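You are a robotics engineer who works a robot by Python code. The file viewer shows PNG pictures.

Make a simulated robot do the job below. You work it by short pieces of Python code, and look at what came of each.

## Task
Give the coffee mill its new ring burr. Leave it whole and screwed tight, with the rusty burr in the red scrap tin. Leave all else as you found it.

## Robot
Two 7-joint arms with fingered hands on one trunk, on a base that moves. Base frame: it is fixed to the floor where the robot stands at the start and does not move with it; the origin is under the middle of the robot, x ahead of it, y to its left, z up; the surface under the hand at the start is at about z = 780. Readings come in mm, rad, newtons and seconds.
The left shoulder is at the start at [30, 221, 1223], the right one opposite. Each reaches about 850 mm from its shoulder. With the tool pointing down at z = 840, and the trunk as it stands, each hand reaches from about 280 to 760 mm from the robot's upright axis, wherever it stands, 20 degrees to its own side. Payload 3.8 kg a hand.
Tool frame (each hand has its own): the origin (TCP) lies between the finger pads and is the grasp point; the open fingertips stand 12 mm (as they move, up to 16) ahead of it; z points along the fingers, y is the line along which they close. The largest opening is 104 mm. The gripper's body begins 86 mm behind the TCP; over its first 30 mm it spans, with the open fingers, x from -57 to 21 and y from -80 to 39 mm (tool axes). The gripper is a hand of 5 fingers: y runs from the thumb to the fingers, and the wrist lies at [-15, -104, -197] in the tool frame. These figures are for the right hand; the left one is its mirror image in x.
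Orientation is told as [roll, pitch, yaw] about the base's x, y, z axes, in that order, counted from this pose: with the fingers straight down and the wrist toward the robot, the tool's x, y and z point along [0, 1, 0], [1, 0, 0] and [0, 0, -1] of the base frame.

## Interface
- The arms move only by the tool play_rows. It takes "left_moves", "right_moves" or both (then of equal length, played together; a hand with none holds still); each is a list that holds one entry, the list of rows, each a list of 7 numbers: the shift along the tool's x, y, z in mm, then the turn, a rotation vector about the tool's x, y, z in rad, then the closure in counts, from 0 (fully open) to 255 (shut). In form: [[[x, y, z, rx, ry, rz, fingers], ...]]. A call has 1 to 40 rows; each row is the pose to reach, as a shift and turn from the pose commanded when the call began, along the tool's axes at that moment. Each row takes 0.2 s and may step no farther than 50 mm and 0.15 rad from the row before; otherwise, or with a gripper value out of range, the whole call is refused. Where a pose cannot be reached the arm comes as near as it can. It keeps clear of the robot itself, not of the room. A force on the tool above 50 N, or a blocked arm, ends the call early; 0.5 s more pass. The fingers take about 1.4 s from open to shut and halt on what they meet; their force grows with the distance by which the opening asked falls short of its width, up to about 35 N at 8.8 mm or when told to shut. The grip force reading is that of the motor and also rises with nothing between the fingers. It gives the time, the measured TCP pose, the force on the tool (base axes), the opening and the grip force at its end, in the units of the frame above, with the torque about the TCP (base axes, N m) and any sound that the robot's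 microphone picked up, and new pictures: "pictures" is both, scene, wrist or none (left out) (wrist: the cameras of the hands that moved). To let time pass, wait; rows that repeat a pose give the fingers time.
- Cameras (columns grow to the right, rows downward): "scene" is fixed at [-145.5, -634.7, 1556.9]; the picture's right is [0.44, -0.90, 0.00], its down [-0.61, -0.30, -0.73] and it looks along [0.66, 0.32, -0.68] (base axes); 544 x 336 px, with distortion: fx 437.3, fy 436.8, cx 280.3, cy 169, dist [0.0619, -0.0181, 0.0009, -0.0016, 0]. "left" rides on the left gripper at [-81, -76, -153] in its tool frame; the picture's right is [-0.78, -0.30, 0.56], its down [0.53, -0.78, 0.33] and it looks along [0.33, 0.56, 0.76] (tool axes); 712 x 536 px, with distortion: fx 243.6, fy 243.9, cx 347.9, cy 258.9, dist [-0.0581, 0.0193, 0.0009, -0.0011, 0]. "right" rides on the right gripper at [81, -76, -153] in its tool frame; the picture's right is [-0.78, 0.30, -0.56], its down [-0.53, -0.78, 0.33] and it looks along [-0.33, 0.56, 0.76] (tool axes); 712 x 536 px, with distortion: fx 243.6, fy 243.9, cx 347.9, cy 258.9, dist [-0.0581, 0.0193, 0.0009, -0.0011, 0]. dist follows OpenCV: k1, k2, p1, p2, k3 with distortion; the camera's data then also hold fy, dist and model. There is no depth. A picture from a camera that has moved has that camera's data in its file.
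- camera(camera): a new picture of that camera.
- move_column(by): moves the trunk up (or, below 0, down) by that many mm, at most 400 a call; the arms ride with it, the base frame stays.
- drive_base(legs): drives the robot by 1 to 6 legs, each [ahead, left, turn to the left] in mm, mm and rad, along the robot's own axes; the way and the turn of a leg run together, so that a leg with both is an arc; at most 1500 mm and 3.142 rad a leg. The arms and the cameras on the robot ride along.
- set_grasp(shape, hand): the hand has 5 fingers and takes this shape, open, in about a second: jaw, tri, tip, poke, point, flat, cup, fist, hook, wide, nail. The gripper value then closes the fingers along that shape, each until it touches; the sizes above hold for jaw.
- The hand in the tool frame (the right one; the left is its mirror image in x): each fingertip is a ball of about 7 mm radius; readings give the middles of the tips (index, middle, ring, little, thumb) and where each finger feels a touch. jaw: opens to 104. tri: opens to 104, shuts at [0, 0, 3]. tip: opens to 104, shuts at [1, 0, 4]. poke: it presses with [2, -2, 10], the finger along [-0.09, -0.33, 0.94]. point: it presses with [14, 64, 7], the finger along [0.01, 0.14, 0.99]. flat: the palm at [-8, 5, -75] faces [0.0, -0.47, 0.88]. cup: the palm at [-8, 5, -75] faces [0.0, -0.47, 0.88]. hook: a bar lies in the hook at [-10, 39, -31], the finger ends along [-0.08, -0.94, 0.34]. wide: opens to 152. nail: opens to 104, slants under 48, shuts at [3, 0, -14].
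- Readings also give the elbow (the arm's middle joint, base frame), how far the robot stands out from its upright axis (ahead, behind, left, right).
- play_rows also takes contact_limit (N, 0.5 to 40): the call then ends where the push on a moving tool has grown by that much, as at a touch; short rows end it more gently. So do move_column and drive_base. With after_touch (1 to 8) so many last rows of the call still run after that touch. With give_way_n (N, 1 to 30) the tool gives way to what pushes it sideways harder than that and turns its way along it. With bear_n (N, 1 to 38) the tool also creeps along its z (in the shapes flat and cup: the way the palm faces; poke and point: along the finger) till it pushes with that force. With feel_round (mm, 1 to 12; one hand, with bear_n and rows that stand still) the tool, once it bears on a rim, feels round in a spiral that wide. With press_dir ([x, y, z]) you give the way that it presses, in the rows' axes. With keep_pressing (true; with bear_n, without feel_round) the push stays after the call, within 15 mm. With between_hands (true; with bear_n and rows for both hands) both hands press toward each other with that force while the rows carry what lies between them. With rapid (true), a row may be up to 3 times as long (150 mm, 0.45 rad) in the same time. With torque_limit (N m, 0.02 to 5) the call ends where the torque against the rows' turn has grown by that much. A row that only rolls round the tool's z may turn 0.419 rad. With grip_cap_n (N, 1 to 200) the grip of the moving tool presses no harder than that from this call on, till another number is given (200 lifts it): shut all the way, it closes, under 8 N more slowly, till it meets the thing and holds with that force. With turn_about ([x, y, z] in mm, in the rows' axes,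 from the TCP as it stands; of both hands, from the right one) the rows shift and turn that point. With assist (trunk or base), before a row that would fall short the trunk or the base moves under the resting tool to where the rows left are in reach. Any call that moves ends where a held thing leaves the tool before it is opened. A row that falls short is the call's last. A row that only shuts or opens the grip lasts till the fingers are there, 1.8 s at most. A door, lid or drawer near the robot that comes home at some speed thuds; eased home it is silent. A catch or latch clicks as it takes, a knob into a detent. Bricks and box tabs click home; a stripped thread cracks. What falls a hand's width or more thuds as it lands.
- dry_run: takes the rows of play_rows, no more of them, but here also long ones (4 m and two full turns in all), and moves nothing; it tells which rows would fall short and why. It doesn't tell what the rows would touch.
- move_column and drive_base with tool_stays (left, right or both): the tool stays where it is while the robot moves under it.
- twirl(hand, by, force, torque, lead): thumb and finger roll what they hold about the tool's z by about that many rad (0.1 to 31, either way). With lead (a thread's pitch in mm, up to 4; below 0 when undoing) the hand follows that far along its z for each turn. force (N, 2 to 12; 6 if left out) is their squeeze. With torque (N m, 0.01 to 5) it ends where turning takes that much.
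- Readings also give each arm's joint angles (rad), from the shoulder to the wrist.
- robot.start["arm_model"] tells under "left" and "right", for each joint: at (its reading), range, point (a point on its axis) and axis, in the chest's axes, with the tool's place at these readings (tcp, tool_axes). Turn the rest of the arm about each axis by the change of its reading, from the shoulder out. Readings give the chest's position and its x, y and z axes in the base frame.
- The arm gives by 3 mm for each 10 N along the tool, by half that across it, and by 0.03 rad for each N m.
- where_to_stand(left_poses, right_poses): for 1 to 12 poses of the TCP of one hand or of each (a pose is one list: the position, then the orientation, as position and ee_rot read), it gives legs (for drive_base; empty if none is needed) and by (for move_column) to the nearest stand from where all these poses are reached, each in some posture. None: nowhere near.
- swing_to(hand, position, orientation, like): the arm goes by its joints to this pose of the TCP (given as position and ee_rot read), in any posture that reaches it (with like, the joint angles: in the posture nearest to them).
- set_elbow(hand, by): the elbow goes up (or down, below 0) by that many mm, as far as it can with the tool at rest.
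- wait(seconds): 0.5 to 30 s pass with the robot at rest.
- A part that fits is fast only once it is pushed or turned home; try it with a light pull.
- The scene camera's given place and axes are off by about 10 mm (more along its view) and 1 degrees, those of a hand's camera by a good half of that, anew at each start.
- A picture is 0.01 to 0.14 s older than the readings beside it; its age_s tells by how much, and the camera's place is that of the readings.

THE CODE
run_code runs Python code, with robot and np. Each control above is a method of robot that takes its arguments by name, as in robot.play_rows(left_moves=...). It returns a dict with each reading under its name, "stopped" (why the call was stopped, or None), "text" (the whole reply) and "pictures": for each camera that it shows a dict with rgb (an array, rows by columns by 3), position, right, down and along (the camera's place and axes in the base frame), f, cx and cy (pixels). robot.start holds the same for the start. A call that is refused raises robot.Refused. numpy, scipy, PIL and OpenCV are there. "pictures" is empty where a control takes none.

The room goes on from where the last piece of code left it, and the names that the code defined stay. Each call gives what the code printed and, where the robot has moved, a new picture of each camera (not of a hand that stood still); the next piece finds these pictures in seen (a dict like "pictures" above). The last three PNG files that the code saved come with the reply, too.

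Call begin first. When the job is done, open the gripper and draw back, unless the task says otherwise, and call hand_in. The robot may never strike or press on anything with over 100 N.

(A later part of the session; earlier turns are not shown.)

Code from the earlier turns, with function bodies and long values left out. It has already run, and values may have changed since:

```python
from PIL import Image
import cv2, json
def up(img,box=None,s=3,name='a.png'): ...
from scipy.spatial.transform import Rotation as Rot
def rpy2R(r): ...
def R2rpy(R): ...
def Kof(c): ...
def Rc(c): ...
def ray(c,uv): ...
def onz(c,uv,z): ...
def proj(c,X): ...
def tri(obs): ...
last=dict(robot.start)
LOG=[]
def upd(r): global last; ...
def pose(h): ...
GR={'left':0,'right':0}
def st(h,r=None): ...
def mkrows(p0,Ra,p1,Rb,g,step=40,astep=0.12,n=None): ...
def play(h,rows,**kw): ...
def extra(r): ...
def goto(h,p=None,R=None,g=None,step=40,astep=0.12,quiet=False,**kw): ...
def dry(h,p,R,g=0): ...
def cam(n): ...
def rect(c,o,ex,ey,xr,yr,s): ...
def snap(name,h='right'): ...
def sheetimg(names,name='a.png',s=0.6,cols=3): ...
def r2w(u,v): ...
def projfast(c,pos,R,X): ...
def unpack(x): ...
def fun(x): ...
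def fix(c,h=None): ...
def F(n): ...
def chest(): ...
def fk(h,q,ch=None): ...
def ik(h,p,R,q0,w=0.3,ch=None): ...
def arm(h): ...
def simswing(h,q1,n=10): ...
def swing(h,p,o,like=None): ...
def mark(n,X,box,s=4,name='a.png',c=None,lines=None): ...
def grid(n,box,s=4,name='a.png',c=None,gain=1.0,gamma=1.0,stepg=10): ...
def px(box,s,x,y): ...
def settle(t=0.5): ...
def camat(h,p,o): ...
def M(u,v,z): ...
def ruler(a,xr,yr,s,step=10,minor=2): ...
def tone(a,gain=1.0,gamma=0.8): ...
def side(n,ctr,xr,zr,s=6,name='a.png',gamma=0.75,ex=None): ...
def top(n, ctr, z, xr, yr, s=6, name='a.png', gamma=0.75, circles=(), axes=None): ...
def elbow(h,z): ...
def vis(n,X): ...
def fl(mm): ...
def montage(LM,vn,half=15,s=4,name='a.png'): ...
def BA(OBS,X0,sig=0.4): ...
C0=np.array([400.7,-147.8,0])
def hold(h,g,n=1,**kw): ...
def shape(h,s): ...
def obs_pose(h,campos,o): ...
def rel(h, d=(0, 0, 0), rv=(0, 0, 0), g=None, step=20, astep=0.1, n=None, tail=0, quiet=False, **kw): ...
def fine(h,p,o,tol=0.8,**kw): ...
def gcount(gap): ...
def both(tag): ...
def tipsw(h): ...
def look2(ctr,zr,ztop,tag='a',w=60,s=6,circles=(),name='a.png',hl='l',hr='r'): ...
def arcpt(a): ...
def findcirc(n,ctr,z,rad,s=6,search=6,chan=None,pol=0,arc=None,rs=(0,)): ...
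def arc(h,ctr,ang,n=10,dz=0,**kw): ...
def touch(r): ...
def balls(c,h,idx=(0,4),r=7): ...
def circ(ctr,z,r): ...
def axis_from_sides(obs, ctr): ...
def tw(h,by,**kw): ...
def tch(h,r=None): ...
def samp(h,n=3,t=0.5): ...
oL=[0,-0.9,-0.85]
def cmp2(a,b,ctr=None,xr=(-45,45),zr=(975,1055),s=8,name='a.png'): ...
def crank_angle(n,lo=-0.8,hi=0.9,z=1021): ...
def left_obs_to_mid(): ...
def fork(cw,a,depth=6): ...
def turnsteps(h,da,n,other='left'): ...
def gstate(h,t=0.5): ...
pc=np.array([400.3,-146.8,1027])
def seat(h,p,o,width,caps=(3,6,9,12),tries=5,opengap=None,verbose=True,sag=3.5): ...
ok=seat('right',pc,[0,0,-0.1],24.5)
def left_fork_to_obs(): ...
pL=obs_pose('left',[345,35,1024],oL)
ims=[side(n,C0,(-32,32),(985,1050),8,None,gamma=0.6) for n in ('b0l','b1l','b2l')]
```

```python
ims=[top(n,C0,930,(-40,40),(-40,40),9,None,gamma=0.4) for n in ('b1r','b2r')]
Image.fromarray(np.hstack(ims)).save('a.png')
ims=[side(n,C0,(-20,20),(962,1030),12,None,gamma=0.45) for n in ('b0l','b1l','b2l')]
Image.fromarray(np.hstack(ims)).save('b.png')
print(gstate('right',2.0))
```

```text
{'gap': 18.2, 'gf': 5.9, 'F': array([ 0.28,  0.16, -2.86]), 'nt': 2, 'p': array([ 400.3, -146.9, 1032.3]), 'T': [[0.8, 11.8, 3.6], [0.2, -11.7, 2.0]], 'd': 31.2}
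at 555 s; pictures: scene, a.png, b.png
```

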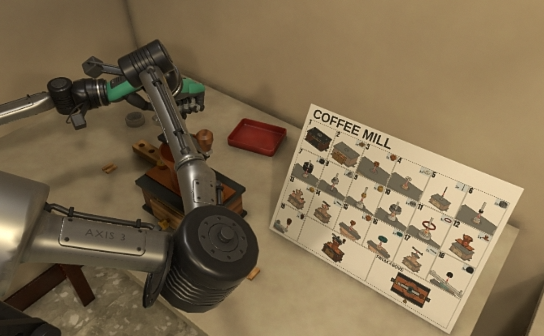

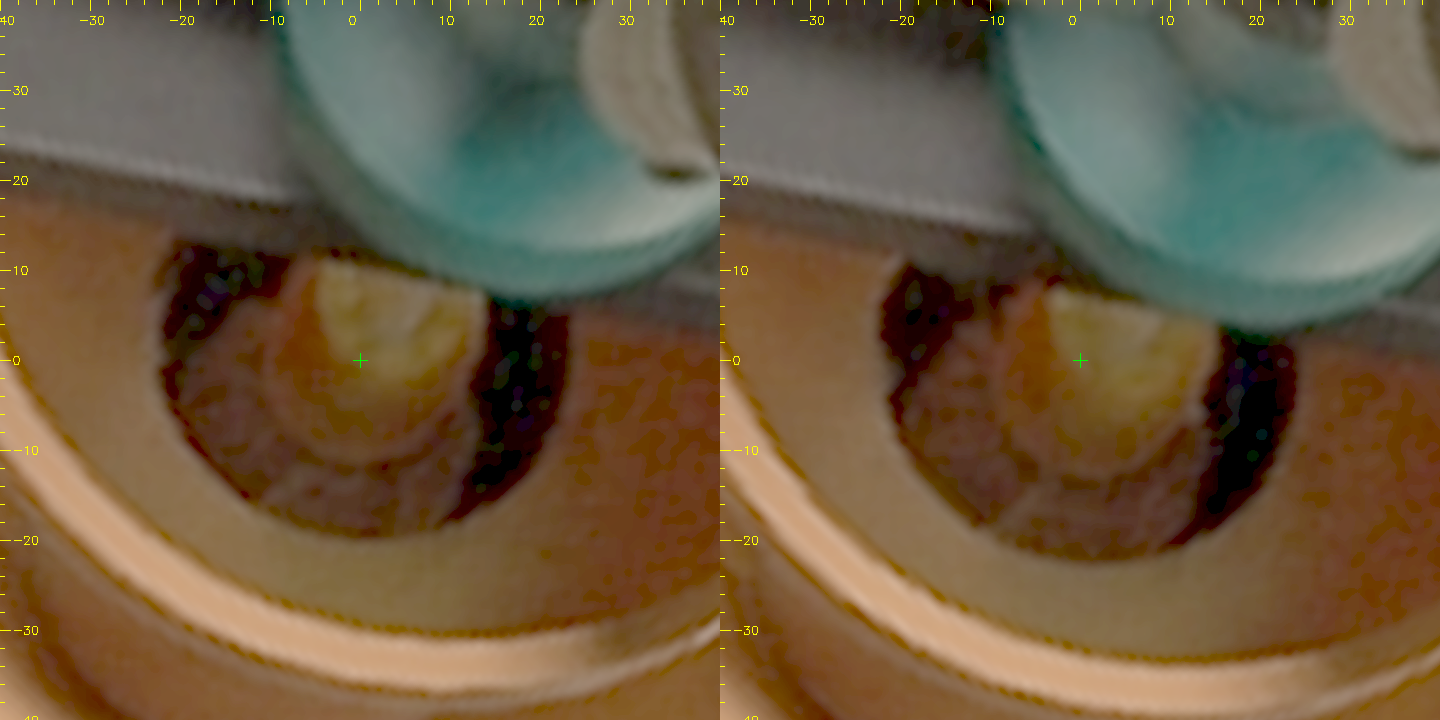

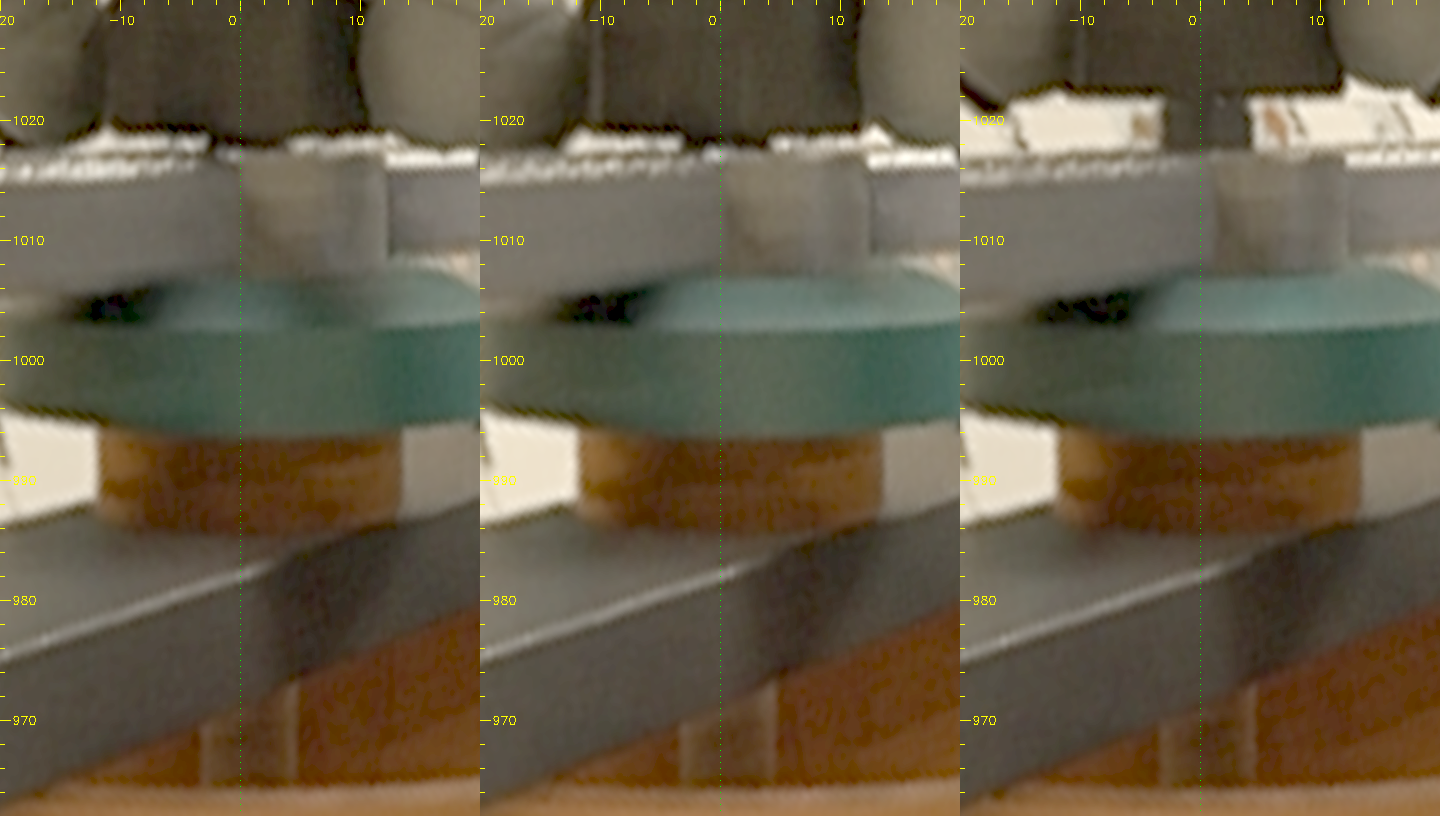

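```python
rel('right',[0,0,-4.5]); print(gstate('right')); both('b0'); print(crank_angle('b0r',-0.7,0.2))
ims=[top('b0r',C0,930,(-30,30),(-30,20),6,None,gamma=0.4)]; ims2=[side('b0l',C0,(-30,30),(1000,1045),6,None,gamma=0.45)]
for i in range(3):
    rel('right',rv=[0,0,0.2],astep=0.05); s=gstate('right'); both('b1'); print(s,crank_angle('b1r',-0.7,0.5))
    ims.append(top('b1r',C0,930,(-30,30),(-30,20),6,None,gamma=0.4)); ims2.append(side('b1l',C0,(-30,30),(1000,1045),6,None,gamma=0.45))
Image.fromarray(np.vstack([np.hstack(ims),np.hstack(ims2)])).save('a.png')
```

```text
right pos [ 401.2 -146.6 1027.8] rot [-0.001, 0.0, 0.299] F [-0.1, -0.5, -1.9] M [0.04, 0.0, -0.03] gap 18.2 gf 5.5 stop: None
  | right joints allow a turn about the tool's z of: [1.047, -3.491]
{'gap': 18.2, 'gf': 6.1, 'F': array([ 0.18, -0.98, -1.23]), 'nt': 2, 'p': array([ 401.2, -146.4, 1027.8]), 'T': [[1.4, 12.2, 4.3], [0.5, -11.7, 2.6]], 'd': 31.2}
(np.float64(-0.26772360320285404), array([ 419.82,  -78.11, 1021.  ]))
right pos [ 401.  -146.3 1028.2] rot [-0.002, -0.005, 0.504] F [1.0, 0.5, -1.6] M [0.0, -0.05, 0.0] gap 18.9 gf 5.3 stop: None
  | right joints allow a turn about the tool's z of: [1.222, -3.316]
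{'gap': 19.2, 'gf': 5.8, 'F': array([ 0.26,  0.49, -0.76]), 'nt': 2, 'p': array([ 401. , -146.2, 1027.8]), 'T': [[0.6, 11.0, 2.9], [0.2, -12.8, 2.3]], 'd': 30.1} (np.float64(-0.07883772463072033), array([ 406.44,  -75.17, 1021.  ]))
right pos [ 401.4 -146.2 1028.2] rot [-0.002, 0.001, 0.696] F [-0.7, -0.2, -0.5] M [0.05, 0.02, -0.02] gap 19.1 gf 5.9 stop: None
  | right joints allow a turn about the tool's z of: [2.793, -2.967]
{'gap': 19.1, 'gf': 6.0, 'F': array([ 0.08,  0.71, -0.47]), 'nt': 2, 'p': array([ 401. , -146.5, 1027.9]), 'T': [[0.9, 10.2, 2.8], [-0.3, -13.0, 2.1]], 'd': 30.3} (np.float64(0.07521442335560258), array([ 395.2 ,  -74.81, 1021.  ]))
right pos [ 401.5 -147.  1028.6] rot [0.004, -0.001, 0.902] F [0.8, -1.3, -0.2] M [-0.02, 0.03, -0.02] gap 19.4 gf 6.2 stop: None
  | right joints allow a turn about the tool's z of: [2.967, -2.793]
{'gap': 19.4, 'gf': 6.4, 'F': array([-0.57, -0.25, -1.2 ]), 'nt': 2, 'p': array([ 401.6, -147. , 1028.5]), 'T': [[1.1, 10.9, 3.3], [0.2, -13.2, 2.0]], 'd': 27.8} (np.float64(0.2562402183424928), array([ 382.17,  -77.07, 1021.  ]))
at 562 s; pictures: scene, right, a.png
```

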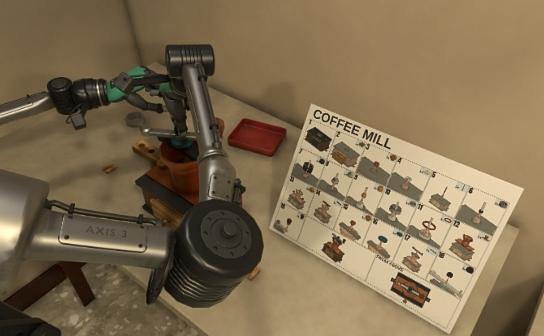

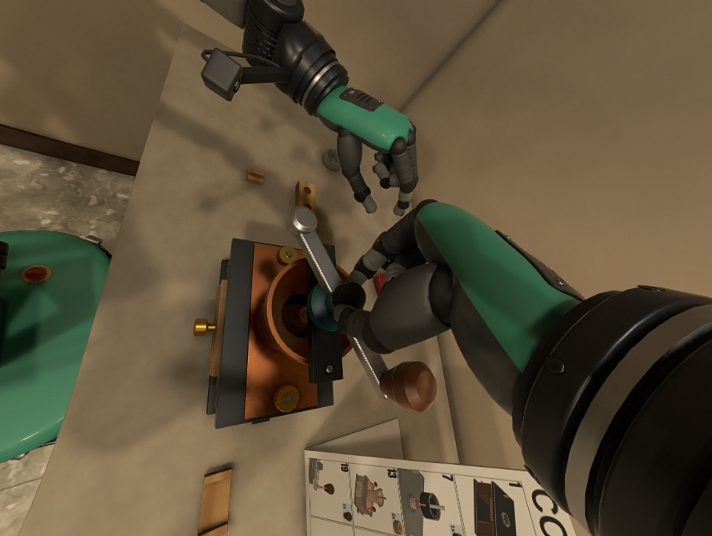

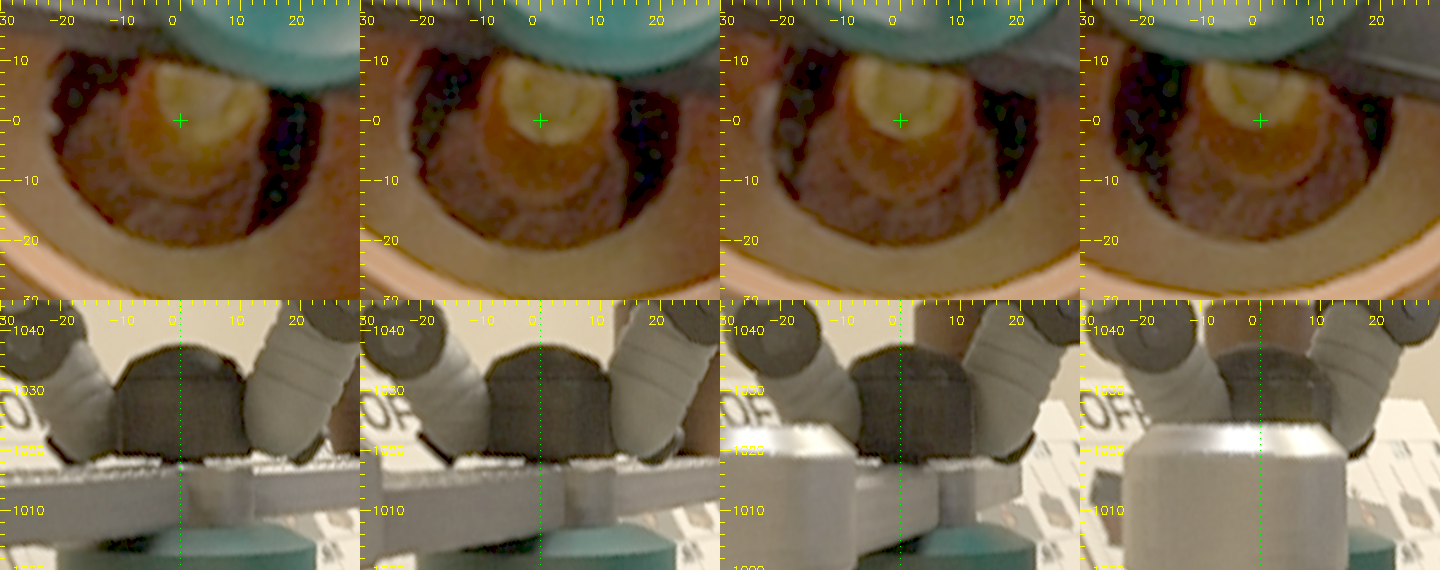

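```python
for c in (9,12):
    hold('right',255,grip_cap_n=c); print(gstate('right'))
left_obs_to_mid(); print(gstate('right'))
fork([382.2,-77.1],0.26,depth=2); print(gstate('right')); both('a')
```

```text
{'gap': 14.0, 'gf': 9.2, 'F': array([-0.51, -0.37,  2.13]), 'nt': 2, 'p': array([ 401.5, -146.7, 1028.5]), 'T': [[1.0, 11.6, 4.0], [0.1, -13.5, 1.9]], 'd': 28.200000000000003}
{'gap': 14.5, 'gf': 12.3, 'F': array([ 0.24, -0.42,  1.41]), 'nt': 2, 'p': array([ 400.7, -146.6, 1026.4]), 'T': [[1.3, 11.6, 3.7], [1.1, -11.4, 2.4]], 'd': 26.6}
left pos [ 470.2   39.3 1045.8] rot [-0.498, -0.45, -0.499] F [-0.4, -0.1, -0.1] M [-0.03, -0.04, 0.01] gap 22.9 gf 0.1 stop: None
  | left joints allow a turn about the tool's z of: [0.0, 0.0]
{'gap': 13.1, 'gf': 12.0, 'F': array([-0.19, -0.53, -0.44]), 'nt': 2, 'p': array([ 400.8, -146.7, 1026.6]), 'T': [[1.8, 11.9, 3.4], [1.0, -13.5, 2.9]], 'd': 26.9}
left pos [ 367.3  -18.6 1043.2] rot [-1.098, 0.0, 0.26] F [0.6, 0.2, -0.8] M [0.04, 0.02, 0.03] gap 47.9 gf 0.0 stop: None
  | left joints allow a turn about the tool's z of: [5.76, -2.094]
left pos [ 375.6  -46.6 1028.3] rot [-1.105, -0.002, 0.255] F [0.3, -0.3, 0.0] M [0.02, 0.03, -0.01] gap 47.9 gf 0.1 stop: None
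left pos [ 382.1  -76.3 1013.2] rot [-1.105, -0.001, 0.262] F [0.0, 0.5, 0.2] M [0.03, -0.01, 0.02] gap 48.2 gf 0.0 stop: None
  | left joints allow a turn about the tool's z of: [5.76, -1.396]
left q [0.178, 0.33, -0.705, 1.981, 0.068, -0.688, 1.583] elbow [4.0, 300.1, 1019.8]
{'gap': 12.3, 'gf': 11.5, 'F': array([ 2.33, -1.1 ,  2.86]), 'nt': 2, 'p': array([ 400.7, -146.6, 1028.4]), 'T': [[0.9, 11.4, 4.0], [-1.2, -13.1, 3.3]], 'd': 27.3}
at 578 s; pictures: scene, right, left
```

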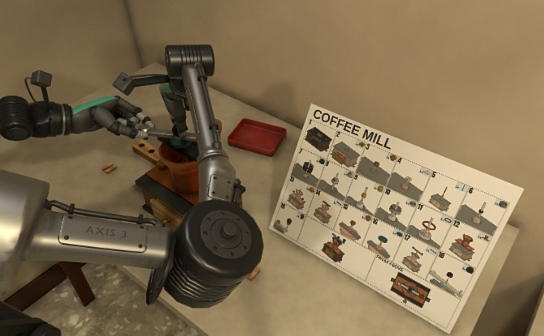

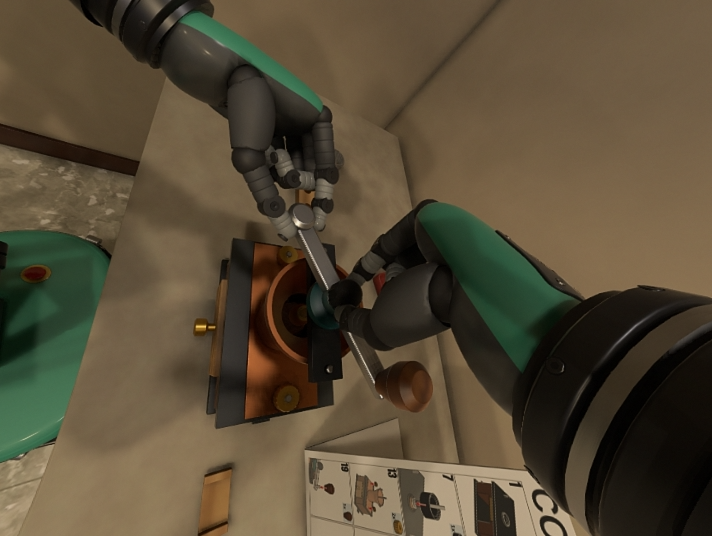

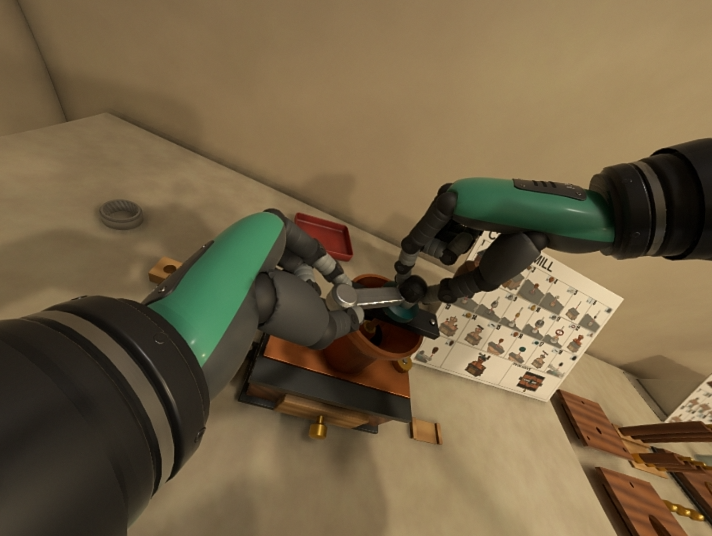

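```python
snap('t1')
for i in range(7):
    p0,Ra=pose('left'); ang=-0.08; Q=Rot.from_rotvec([0,0,ang]).as_matrix(); c=np.array([401,-147,0.])
    row=[*(Ra.T@(c+Q@(p0-c)-p0)).tolist(),*(Ra.T@np.array([0,0,ang])).tolist(),GR['left']]
    play('left',[row]); s=gstate('right'); print(i,'Lyaw',last['left_ee_rot'][2],'LF',last['left_mean force'],'Mz',last['right_moment'][2],'RF',s['F'],'gap',s['gap'],'d %.1f'%s['d'],s['p'],s['nt'])
    if s['gap']<5 or np.linalg.norm(last['left_mean force'])>9: break
snap('t2'); both('a')
Image.fromarray(np.hstack([tone(mark(n,None,(310,255,390,335),9,None,lines=balls(F(n),'right')),1,0.5) for n in ('t1','t2')])).save('a.png')
```

```text
0 Lyaw 0.184 LF [0.24, -0.2, -0.16] Mz 0.03 RF [ 3.87 -5.85  7.12] gap 0.2 d 1.5 [ 409.7 -152.9 1038.3] 0
at 580 s; pictures: scene, right, left, a.png
```

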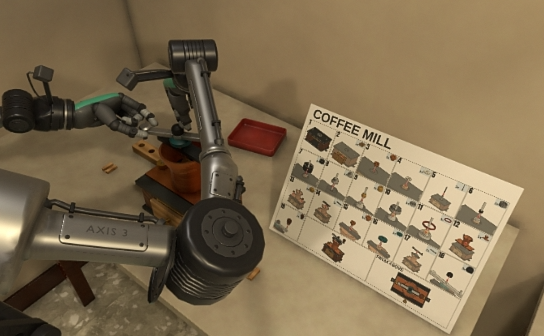

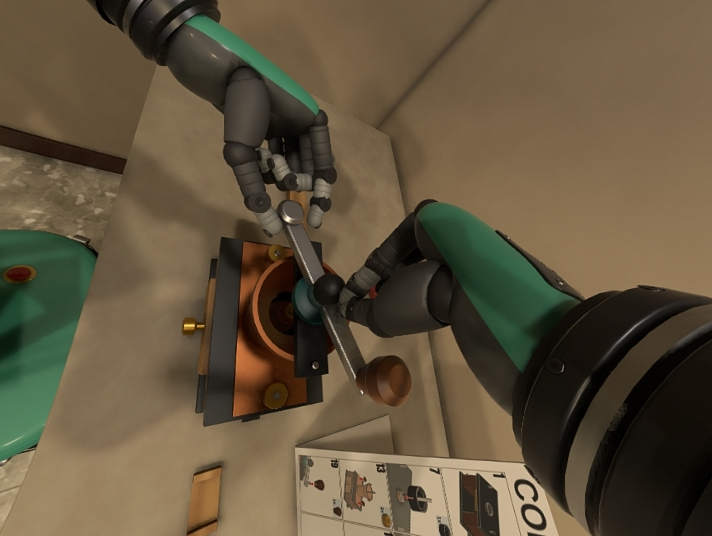

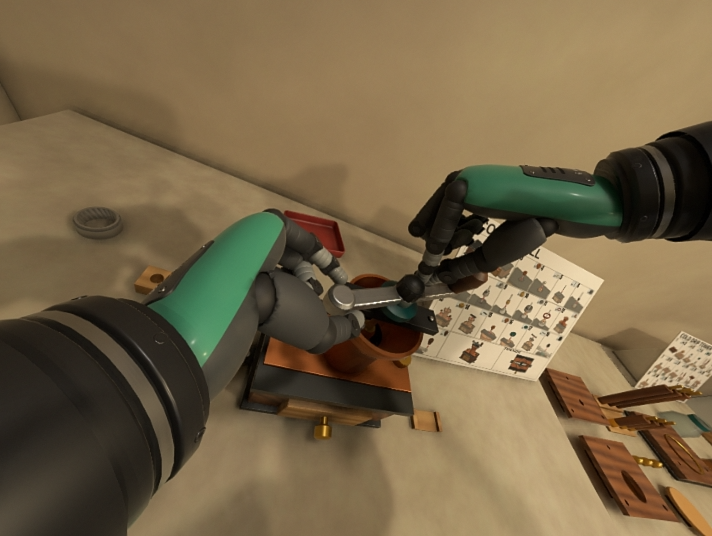

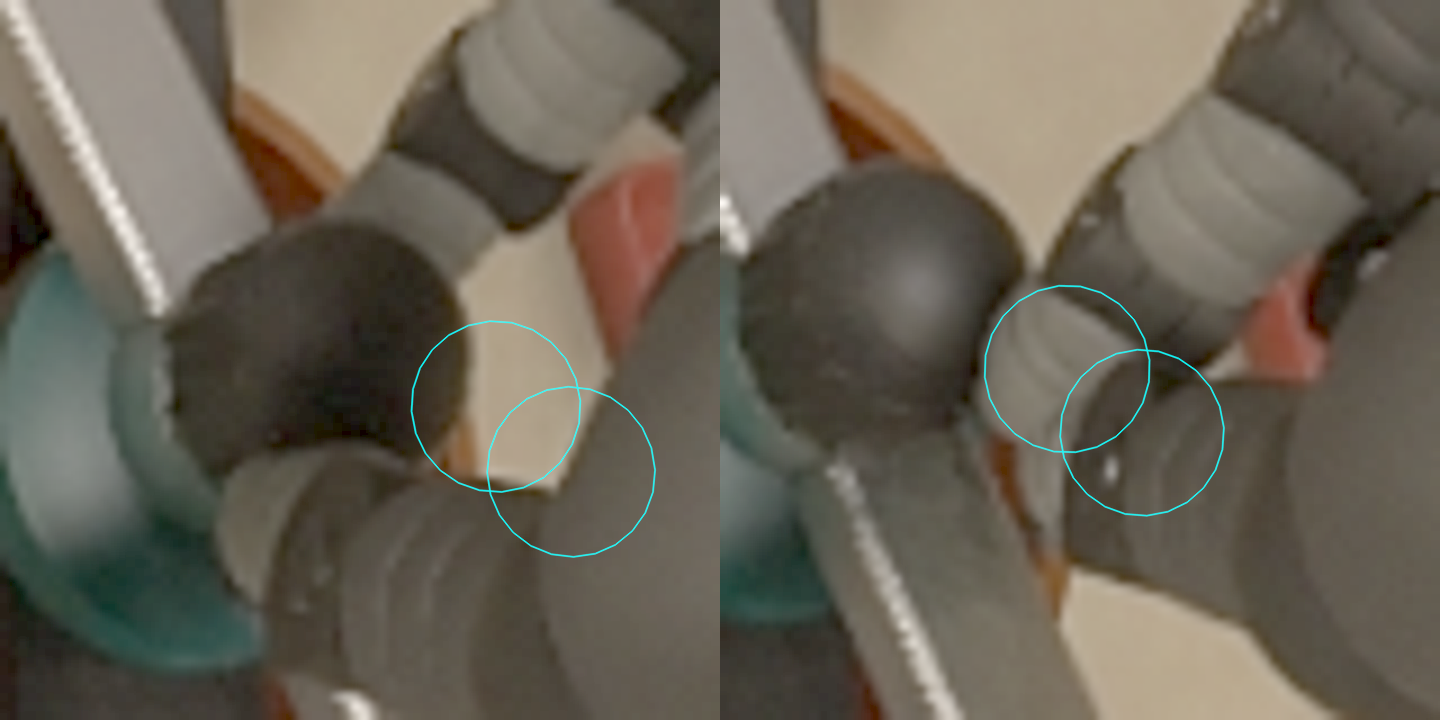

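```python
print(LOG[-1])
hold('right',gcount(40),grip_cap_n=200); settle(); st('right'); st('left')
```

```text
time_s: 579.1
left_position: [387.2, -76.5, 1013.9]
left_ee_rot: [-1.102, -0.001, 0.184]
left_ft_force: [-1.0, 0.8, -0.6]
left_moment: [0.0, 0.02, -0.03]
left_finger_gap: 27.8
left_grip_force: 0.1
left_shape: tip
left_fingertips: [[-0.3, 18.8, 3.3], [9.3, -4.5, -47.4], [24.9, -7.2, -55.7], [35.1, -8.4, -62.2], [0.2, -22.5, 3.7]]
left_joint angles: [0.264, 0.401, -0.738, 1.943, 0.236, -0.637, 1.524]
left_elbow: [25.8, 315.6, 1030.1]
right_position: [410.0, -152.9, 1039.1]
right_ee_rot: [-0.016, -0.014, 0.888]
right_ft_force: [2.4, -10.0, 13.7]
right_moment: [-0.19, -0.1, 0.02]
right_finger_gap: 6.7
right_grip_force: 12.0
right_shape: tip
right_fingertips: [[4.0, -5.0, -1.2], [-8.1, -2.0, -58.5], [-24.5, -4.4, -66.3], [-36.5, -5.1, -70.2], [-5.7, -1.5, -1.8]]
right_joint angles: [0.787, 0.88, -0.754, 1.857, 1.239, -1.169, -0.187]
right_elbow: [93.1, -432.5, 1165.0]
left joints allow a turn about the tool's z of: [5.76, -2.443]
trunk travel left (down, up): [-367.0, 90.0]
robot x, y, heading: [-79.9, 0.1, 0.002]
stands out: [550.0, 361.0, 387.0, 514.0]
chest position: [-103.7, -0.5, 1295.4]
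chest axes: [[0.9997, -0.0001, -0.0224], [0.0001, 1.0, 0.0006], [0.0224, -0.0006, 0.9997]]
stopped in row 1 (left hand): the held thing left the tool; the commanded pose is now the measured one
right pos [ 410.8 -151.8 1039.5] rot [-0.012, -0.013, 0.891] F [1.8, 0.0, -0.8] M [-0.01, 0.0, 0.01] gap 40.1 gf 0.2 stop: None
left pos [ 388.7  -75.3 1014.3] rot [-1.104, -0.001, 0.184] F [1.3, -0.2, 0.1] M [-0.01, 0.0, 0.0] gap 27.4 gf 0.1 stop: None
at 583 s; pictures: scene, right
```

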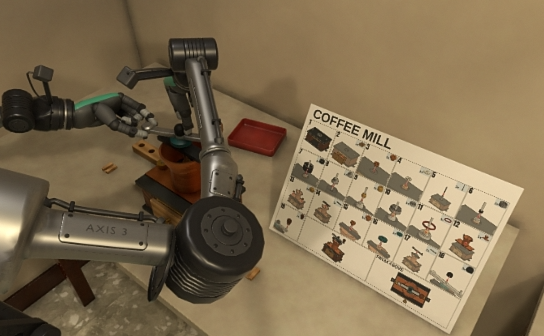

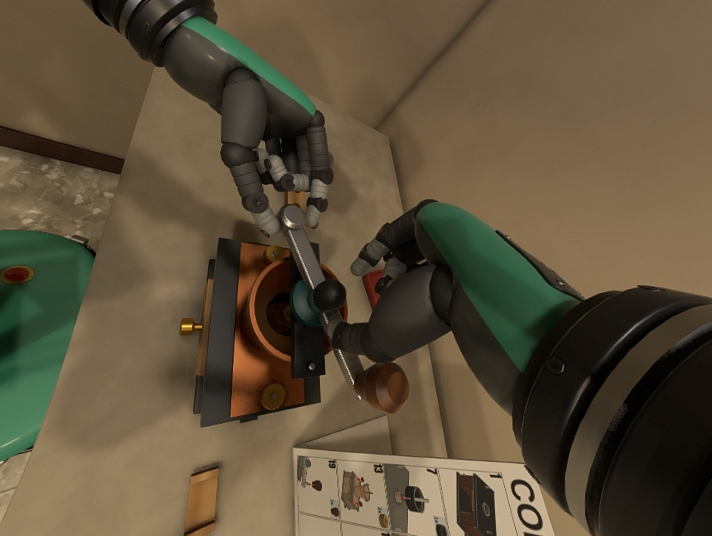

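```python
rel('right',[0,0,45],quiet=True)
hold('left',gcount(30))
arc('left',[401,-147.5],-0.55,8,contact_limit=6); settle()
goto('right',[400.7,-147.3,1075],[0,0,-0.2],quiet=True); settle(); both('a')
c1=findcirc('ar',C0,1018,12,arc=(2.6,5.2))[0]; c2=findcirc('al',C0,1018,12,arc=(2.2,4.8))[0]; print(c1,c2,crank_angle('ar',-0.7,0.2))
cc=(c1+c2)/2*0.6+0.4*np.array([400.5,-147.3,1018])
hold('right',gcount(34))
fine('right',[cc[0],cc[1],1027.5],[0,0,-0.2],step=15)
hold('right',gcount(27)); hold('right',gcount(22)); print(gstate('right'))
ims=[]
for i in range(7):
    snap('t1'); ims.append(grid('t1',(320,270,372,322),4.2,None,gamma=0.4,stepg=100))
    r=rel('right',rv=[0,0,0.2],astep=0.1,quiet=True,tail=2); print('yaw %.2f'%r['right_ee_rot'][2],r['right_position'],'Mz',r['right_moment'][2],'gap',r['right_finger_gap'],'gf',r['right_grip_force'],'F',r['right_mean force'],'LF',r.get('left_mean force'),tch('left') and 'Ltouch',r['stopped'])
    if r['right_position'][2]>1031: break
hold('right',gcount(34))
Image.fromarray(np.hstack(ims)).save('a.png')
```

```text
left pos [ 427.7  -80.6 1013.3] rot [-1.107, 0.0, -0.365] F [0.0, -0.7, 0.4] M [0.04, 0.0, -0.02] gap 32.1 gf 0.1 stop: None
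  | left joints allow a turn about the tool's z of: [1.047, -2.094]
[ 400.95 -146.05 1018.  ] [ 402.7  -146.55 1018.  ] (np.float64(-0.3123738413636307), array([ 423.21,  -78.09, 1021.  ]))
right pos [ 400.8 -145.6 1027.6] rot [-0.002, 0.003, -0.197] F [0.4, 0.4, -0.2] M [0.0, -0.03, -0.03] gap 33.2 gf 0.1 stop: None
{'gap': 19.4, 'gf': 1.3, 'F': array([ 0.27, -1.34,  2.72]), 'nt': 1, 'p': array([ 400.4, -146.8, 1027.8]), 'T': [[1.4, 13.8, 3.6]], 'd': 32.3}
yaw -0.00 [402.3, -148.2, 1029.2] Mz 0.11 gap 20.4 gf 3.6 F [0.98, -2.49, 2.55] LF [-0.65, 0.42, 0.01] None None
yaw 0.20 [400.8, -145.4, 1027.1] Mz -0.03 gap 20.9 gf 0.7 F [0.56, -1.28, 2.04] LF [-0.13, 0.25, 0.33] None None
yaw 0.40 [400.9, -145.5, 1027.0] Mz -0.05 gap 17.6 gf 0.7 F [0.39, -0.01, 0.52] LF [-0.47, -0.06, 0.02] Ltouch None
yaw 0.60 [400.4, -145.9, 1026.7] Mz -0.09 gap 17.8 gf 0.6 F [1.11, -0.44, 0.09] LF [-1.16, 0.25, -0.24] Ltouch None
yaw 0.80 [399.3, -145.9, 1027.9] Mz -0.02 gap 22.8 gf 2.8 F [0.92, -0.04, 1.67] LF [-0.61, -0.1, -0.06] None None
yaw 1.00 [401.4, -147.6, 1028.9] Mz 0.01 gap 21.0 gf 1.3 F [2.74, -0.94, 3.86] LF [-0.81, 0.48, -0.09] None None
yaw 1.20 [401.2, -146.3, 1029.2] Mz -0.06 gap 19.8 gf 0.7 F [2.71, -0.2, 2.9] LF [-1.18, 0.12, -0.19] None None
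at 610 s; pictures: scene, right, left, a.png
```

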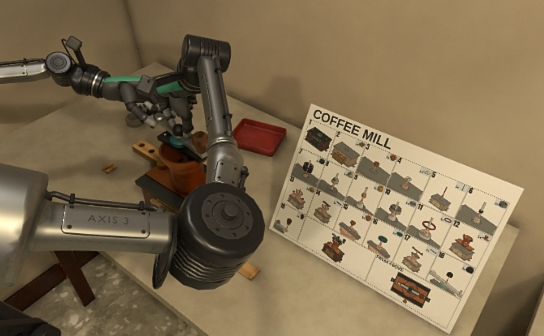

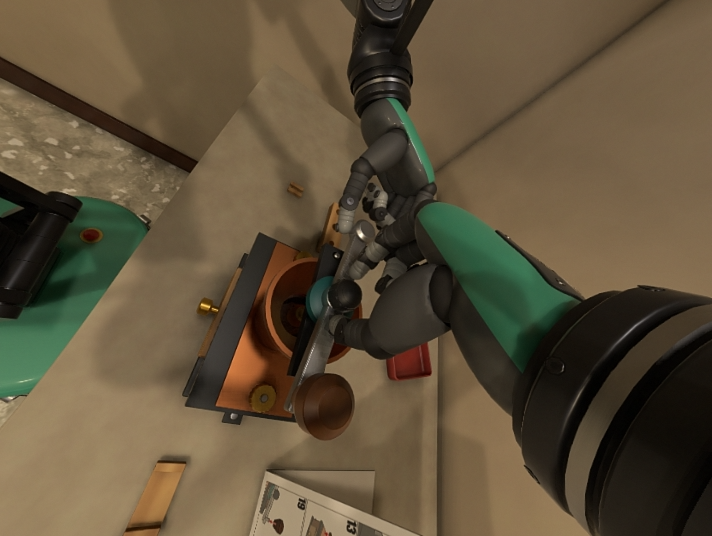

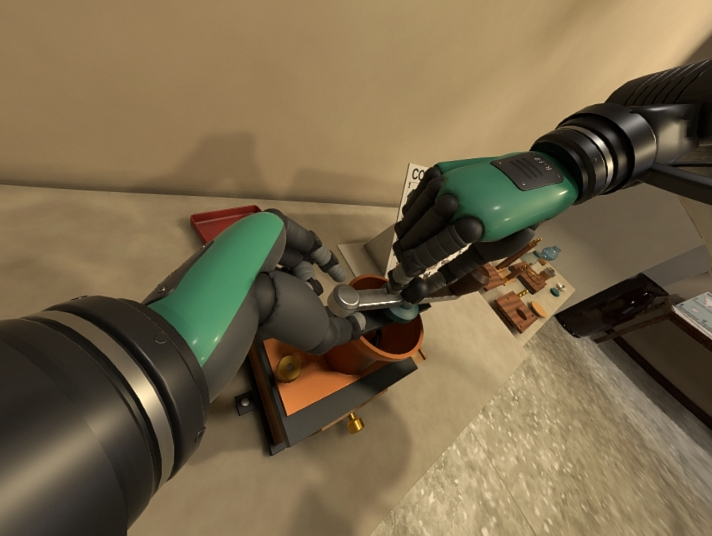

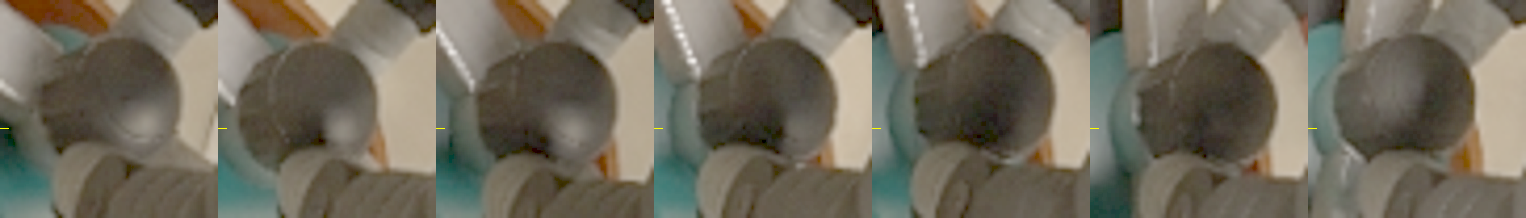

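```python
goto('right',[400.7,-146.8,1028],[0,0,0.05],quiet=True,step=8,astep=0.14)
fine('right',[400.7,-146.8,1027],[0,0,0.05],step=8); hold('right',gcount(29))
tw('right',-6.3,force=10); st('left')
hold('right',gcount(34)); both('a'); 
a=side('al',C0,(-40,40),(985,1055),9,None,gamma=0.6); b=side('ar',C0,(-40,40),(985,1055),9,None,gamma=0.6); Image.fromarray(np.hstack([a,b])).save('a.png')
```

```text
right pos [ 399.1 -147.6 1027.8] rot [-0.005, 0.006, 0.056] F [0.2, -0.2, 0.0] M [0.02, -0.02, -0.04] gap 32.6 gf 0.0 stop: None
right pos [ 401.  -146.5 1028.2] rot [-0.005, 0.003, 0.054] F [0.7, 0.2, -0.2] M [0.0, 0.02, 0.03] gap 28.6 gf 0.0 stop: None
  | fingers rolled: -6.754 / strokes: 5
  tips [4.9, 19.6, 4.1] [-5.7, -22.0, 3.0] []
left pos [ 427.5  -80.9 1013.8] rot [-1.105, 0.0, -0.365] F [-0.4, -0.5, 0.2] M [0.01, 0.05, -0.02] gap 31.5 gf 0.1 stop: None
at 629 s; pictures: scene, right, a.png
```

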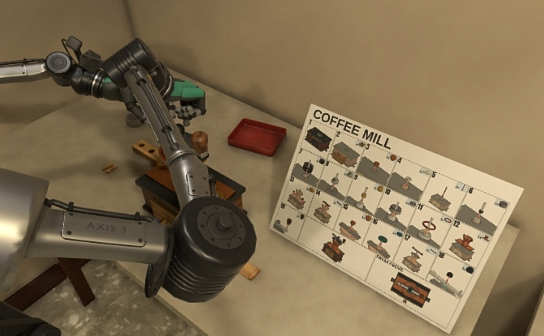

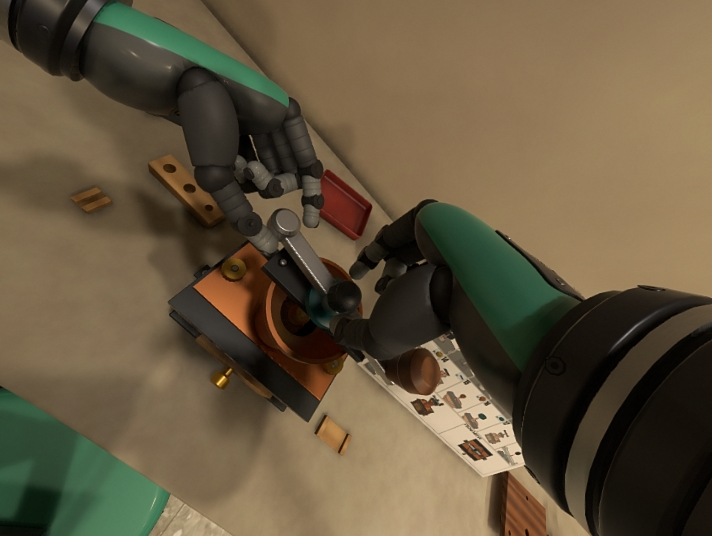

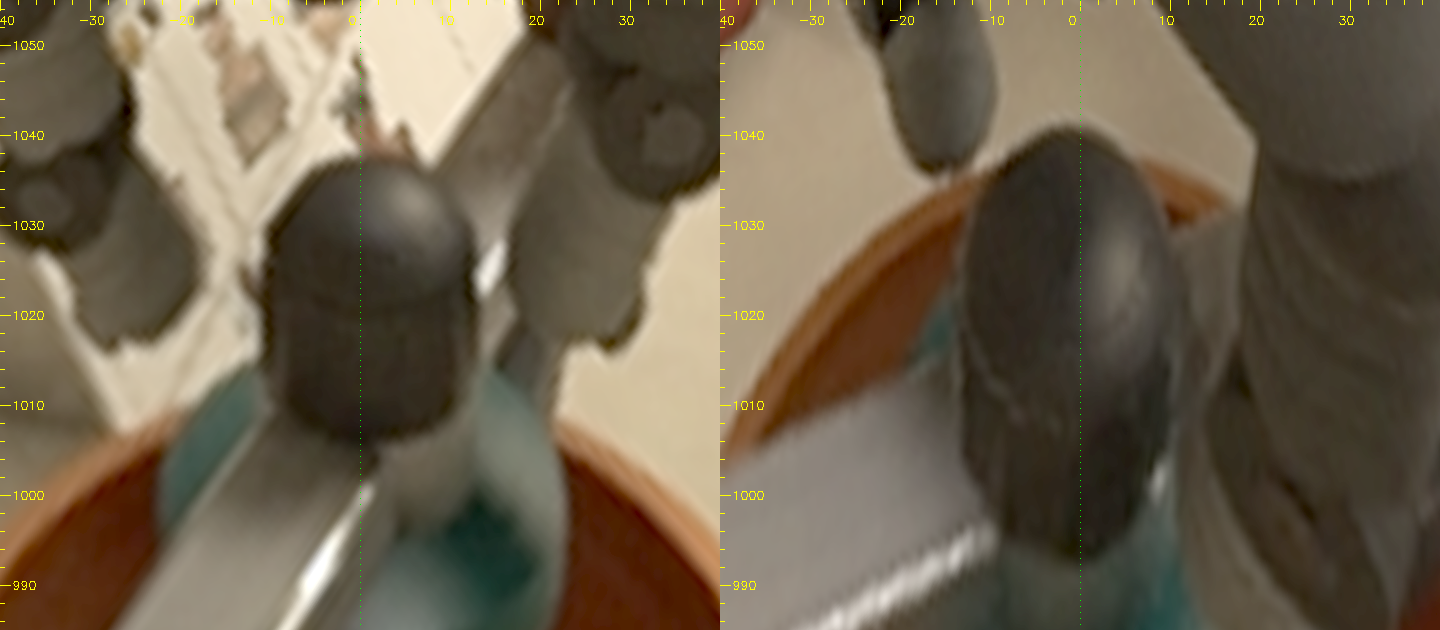

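```python
hold('left',gcount(45),grip_cap_n=200); rel('left',-70*pose('left')[1][:,2],quiet=True)
oS=[0,-1.05,-0.85]; RS=rpy2R(oS)
hold('left',gcount(3))
goto('left',[400,20,1050],[-0.5,-0.55,-0.6],step=30); arm('left')
ang,cwp=crank_angle('ar',-0.7,0.2); print(ang,cwp)
tanv=np.array([-np.cos(ang),-np.sin(ang),0])
tipgoal=np.array([cwp[0],cwp[1],1013.5])+20.5*tanv     # index ball centre
tcp=tipgoal-RS@np.array([0,8.5,3.5]); print(tcp)
goto('left',tcp-45*RS[:,2]+8*tanv,oS,step=25); arm('left'); settle(); both('a'); print(tipsw('left')[[0,4]])
side('al',C0,(-45,45),(960,1050),9,'a.png',gamma=0.5);
```

```text
left pos [ 399.7   21.1 1050.3] rot [-0.5, -0.553, -0.599] F [0.0, 0.9, 0.5] M [0.05, -0.02, 0.01] gap 2.4 gf 0.0 stop: None
  | left joints allow a turn about the tool's z of: [0.0, 0.0]
left q [0.745, 0.916, -1.037, 1.895, 1.592, -0.309, -0.117] elbow [80.5, 440.1, 1156.1]
-0.3388918591643559 [ 425.71  -76.84 1021.  ]
[ 401.58  -64.57 1007.87]
left pos [ 368.5  -34.5 1029.4] rot [0.011, -1.047, -0.863] F [0.7, -0.2, -0.4] M [0.0, -0.03, 0.04] gap 2.4 gf 0.1 stop: None
  | left joints allow a turn about the tool's z of: [4.712, -0.524]
left q [0.244, 0.667, -0.838, 1.939, 0.756, 0.129, -0.159] elbow [8.4, 384.5, 1067.0]
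[[ 372.61  -40.77 1034.04]
 [ 367.22  -32.64 1020.35]]
at 638 s; pictures: scene, left, a.png
```

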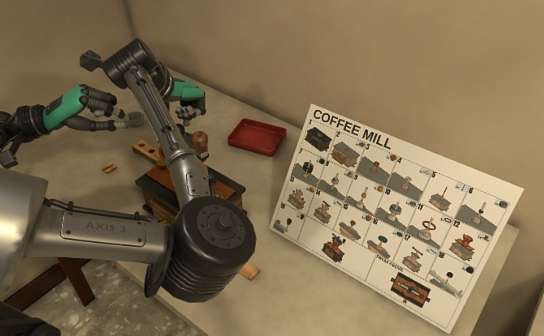

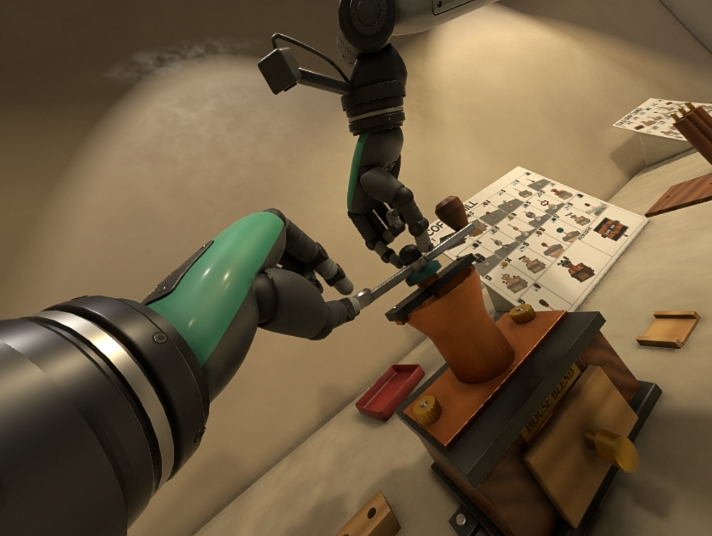

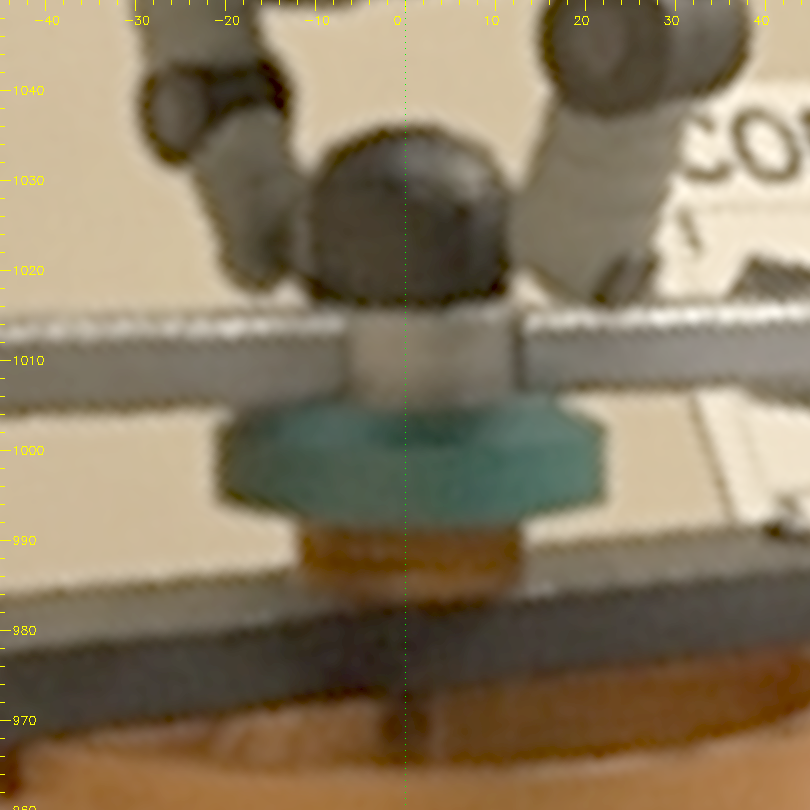

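```python
goto('left',tcp+6*tanv,oS,step=15,contact_limit=4); rel('left',-6*tanv,contact_limit=3); settle(); print(tipsw('left')[[0,4]])
fine('right',[400.7,-146.8,1026.3],[0,0,-0.2],step=8); hold('right',gcount(27))
hold('right',255,grip_cap_n=10)
for i in range(6):
    r=rel('right',rv=[0,0,0.15],astep=0.15,quiet=True,tail=2); print('yaw %.2f'%r['right_ee_rot'][2],r['right_position'],'Mz',r['right_moment'][2],'gap',r['right_finger_gap'],'gf',r['right_grip_force'],'F',r['right_mean force'],'LF',r.get('left_mean force'),tch('left') and 'Ltouch',r['stopped'])
    if r['right_position'][2]>1030 or r['right_finger_gap']<10: break
both('a')
hold('right',gcount(34),grip_cap_n=200)
side('al',C0,(-45,45),(960,1050),9,'a.png',gamma=0.5);
```

```text
left pos [ 395.5  -62.  1009.1] rot [0.005, -1.048, -0.853] F [0.8, 0.3, -0.6] M [0.01, -0.04, -0.03] gap 2.4 gf 0.1 stop: None
  | left joints allow a turn about the tool's z of: [2.967, -0.524]
left pos [ 402.1  -63.1 1007.3] rot [0.007, -1.047, -0.85] F [-0.3, -0.3, 0.0] M [-0.01, -0.02, 0.0] gap 2.4 gf 0.1 stop: None
  | left joints allow a turn about the tool's z of: [4.887, -0.524]
[[ 406.29  -69.31 1013.75]
 [ 400.8   -61.27 1000.04]]
right pos [ 400.  -146.4 1026.3] rot [0.002, 0.001, -0.203] F [-0.2, -0.5, -0.5] M [-0.01, -0.01, 0.03] gap 33.3 gf 0.0 stop: None
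yaw -0.05 [401.4, -152.3, 1028.7] Mz 0.04 gap 14.5 gf 10.3 F [-0.46, -7.18, 3.79] LF [-0.46, 0.21, 0.1] None None
yaw 0.09 [403.6, -154.7, 1029.3] Mz 0.04 gap 10.6 gf 9.9 F [3.37, -11.85, 4.01] LF [-0.45, 0.17, 0.01] None None
yaw 0.24 [402.8, -155.0, 1035.0] Mz -0.14 gap 9.5 gf 10.2 F [3.36, -14.66, 14.22] LF [-2.9, 0.35, 0.58] Ltouch None
at 652 s; pictures: scene, right, left, a.png
```

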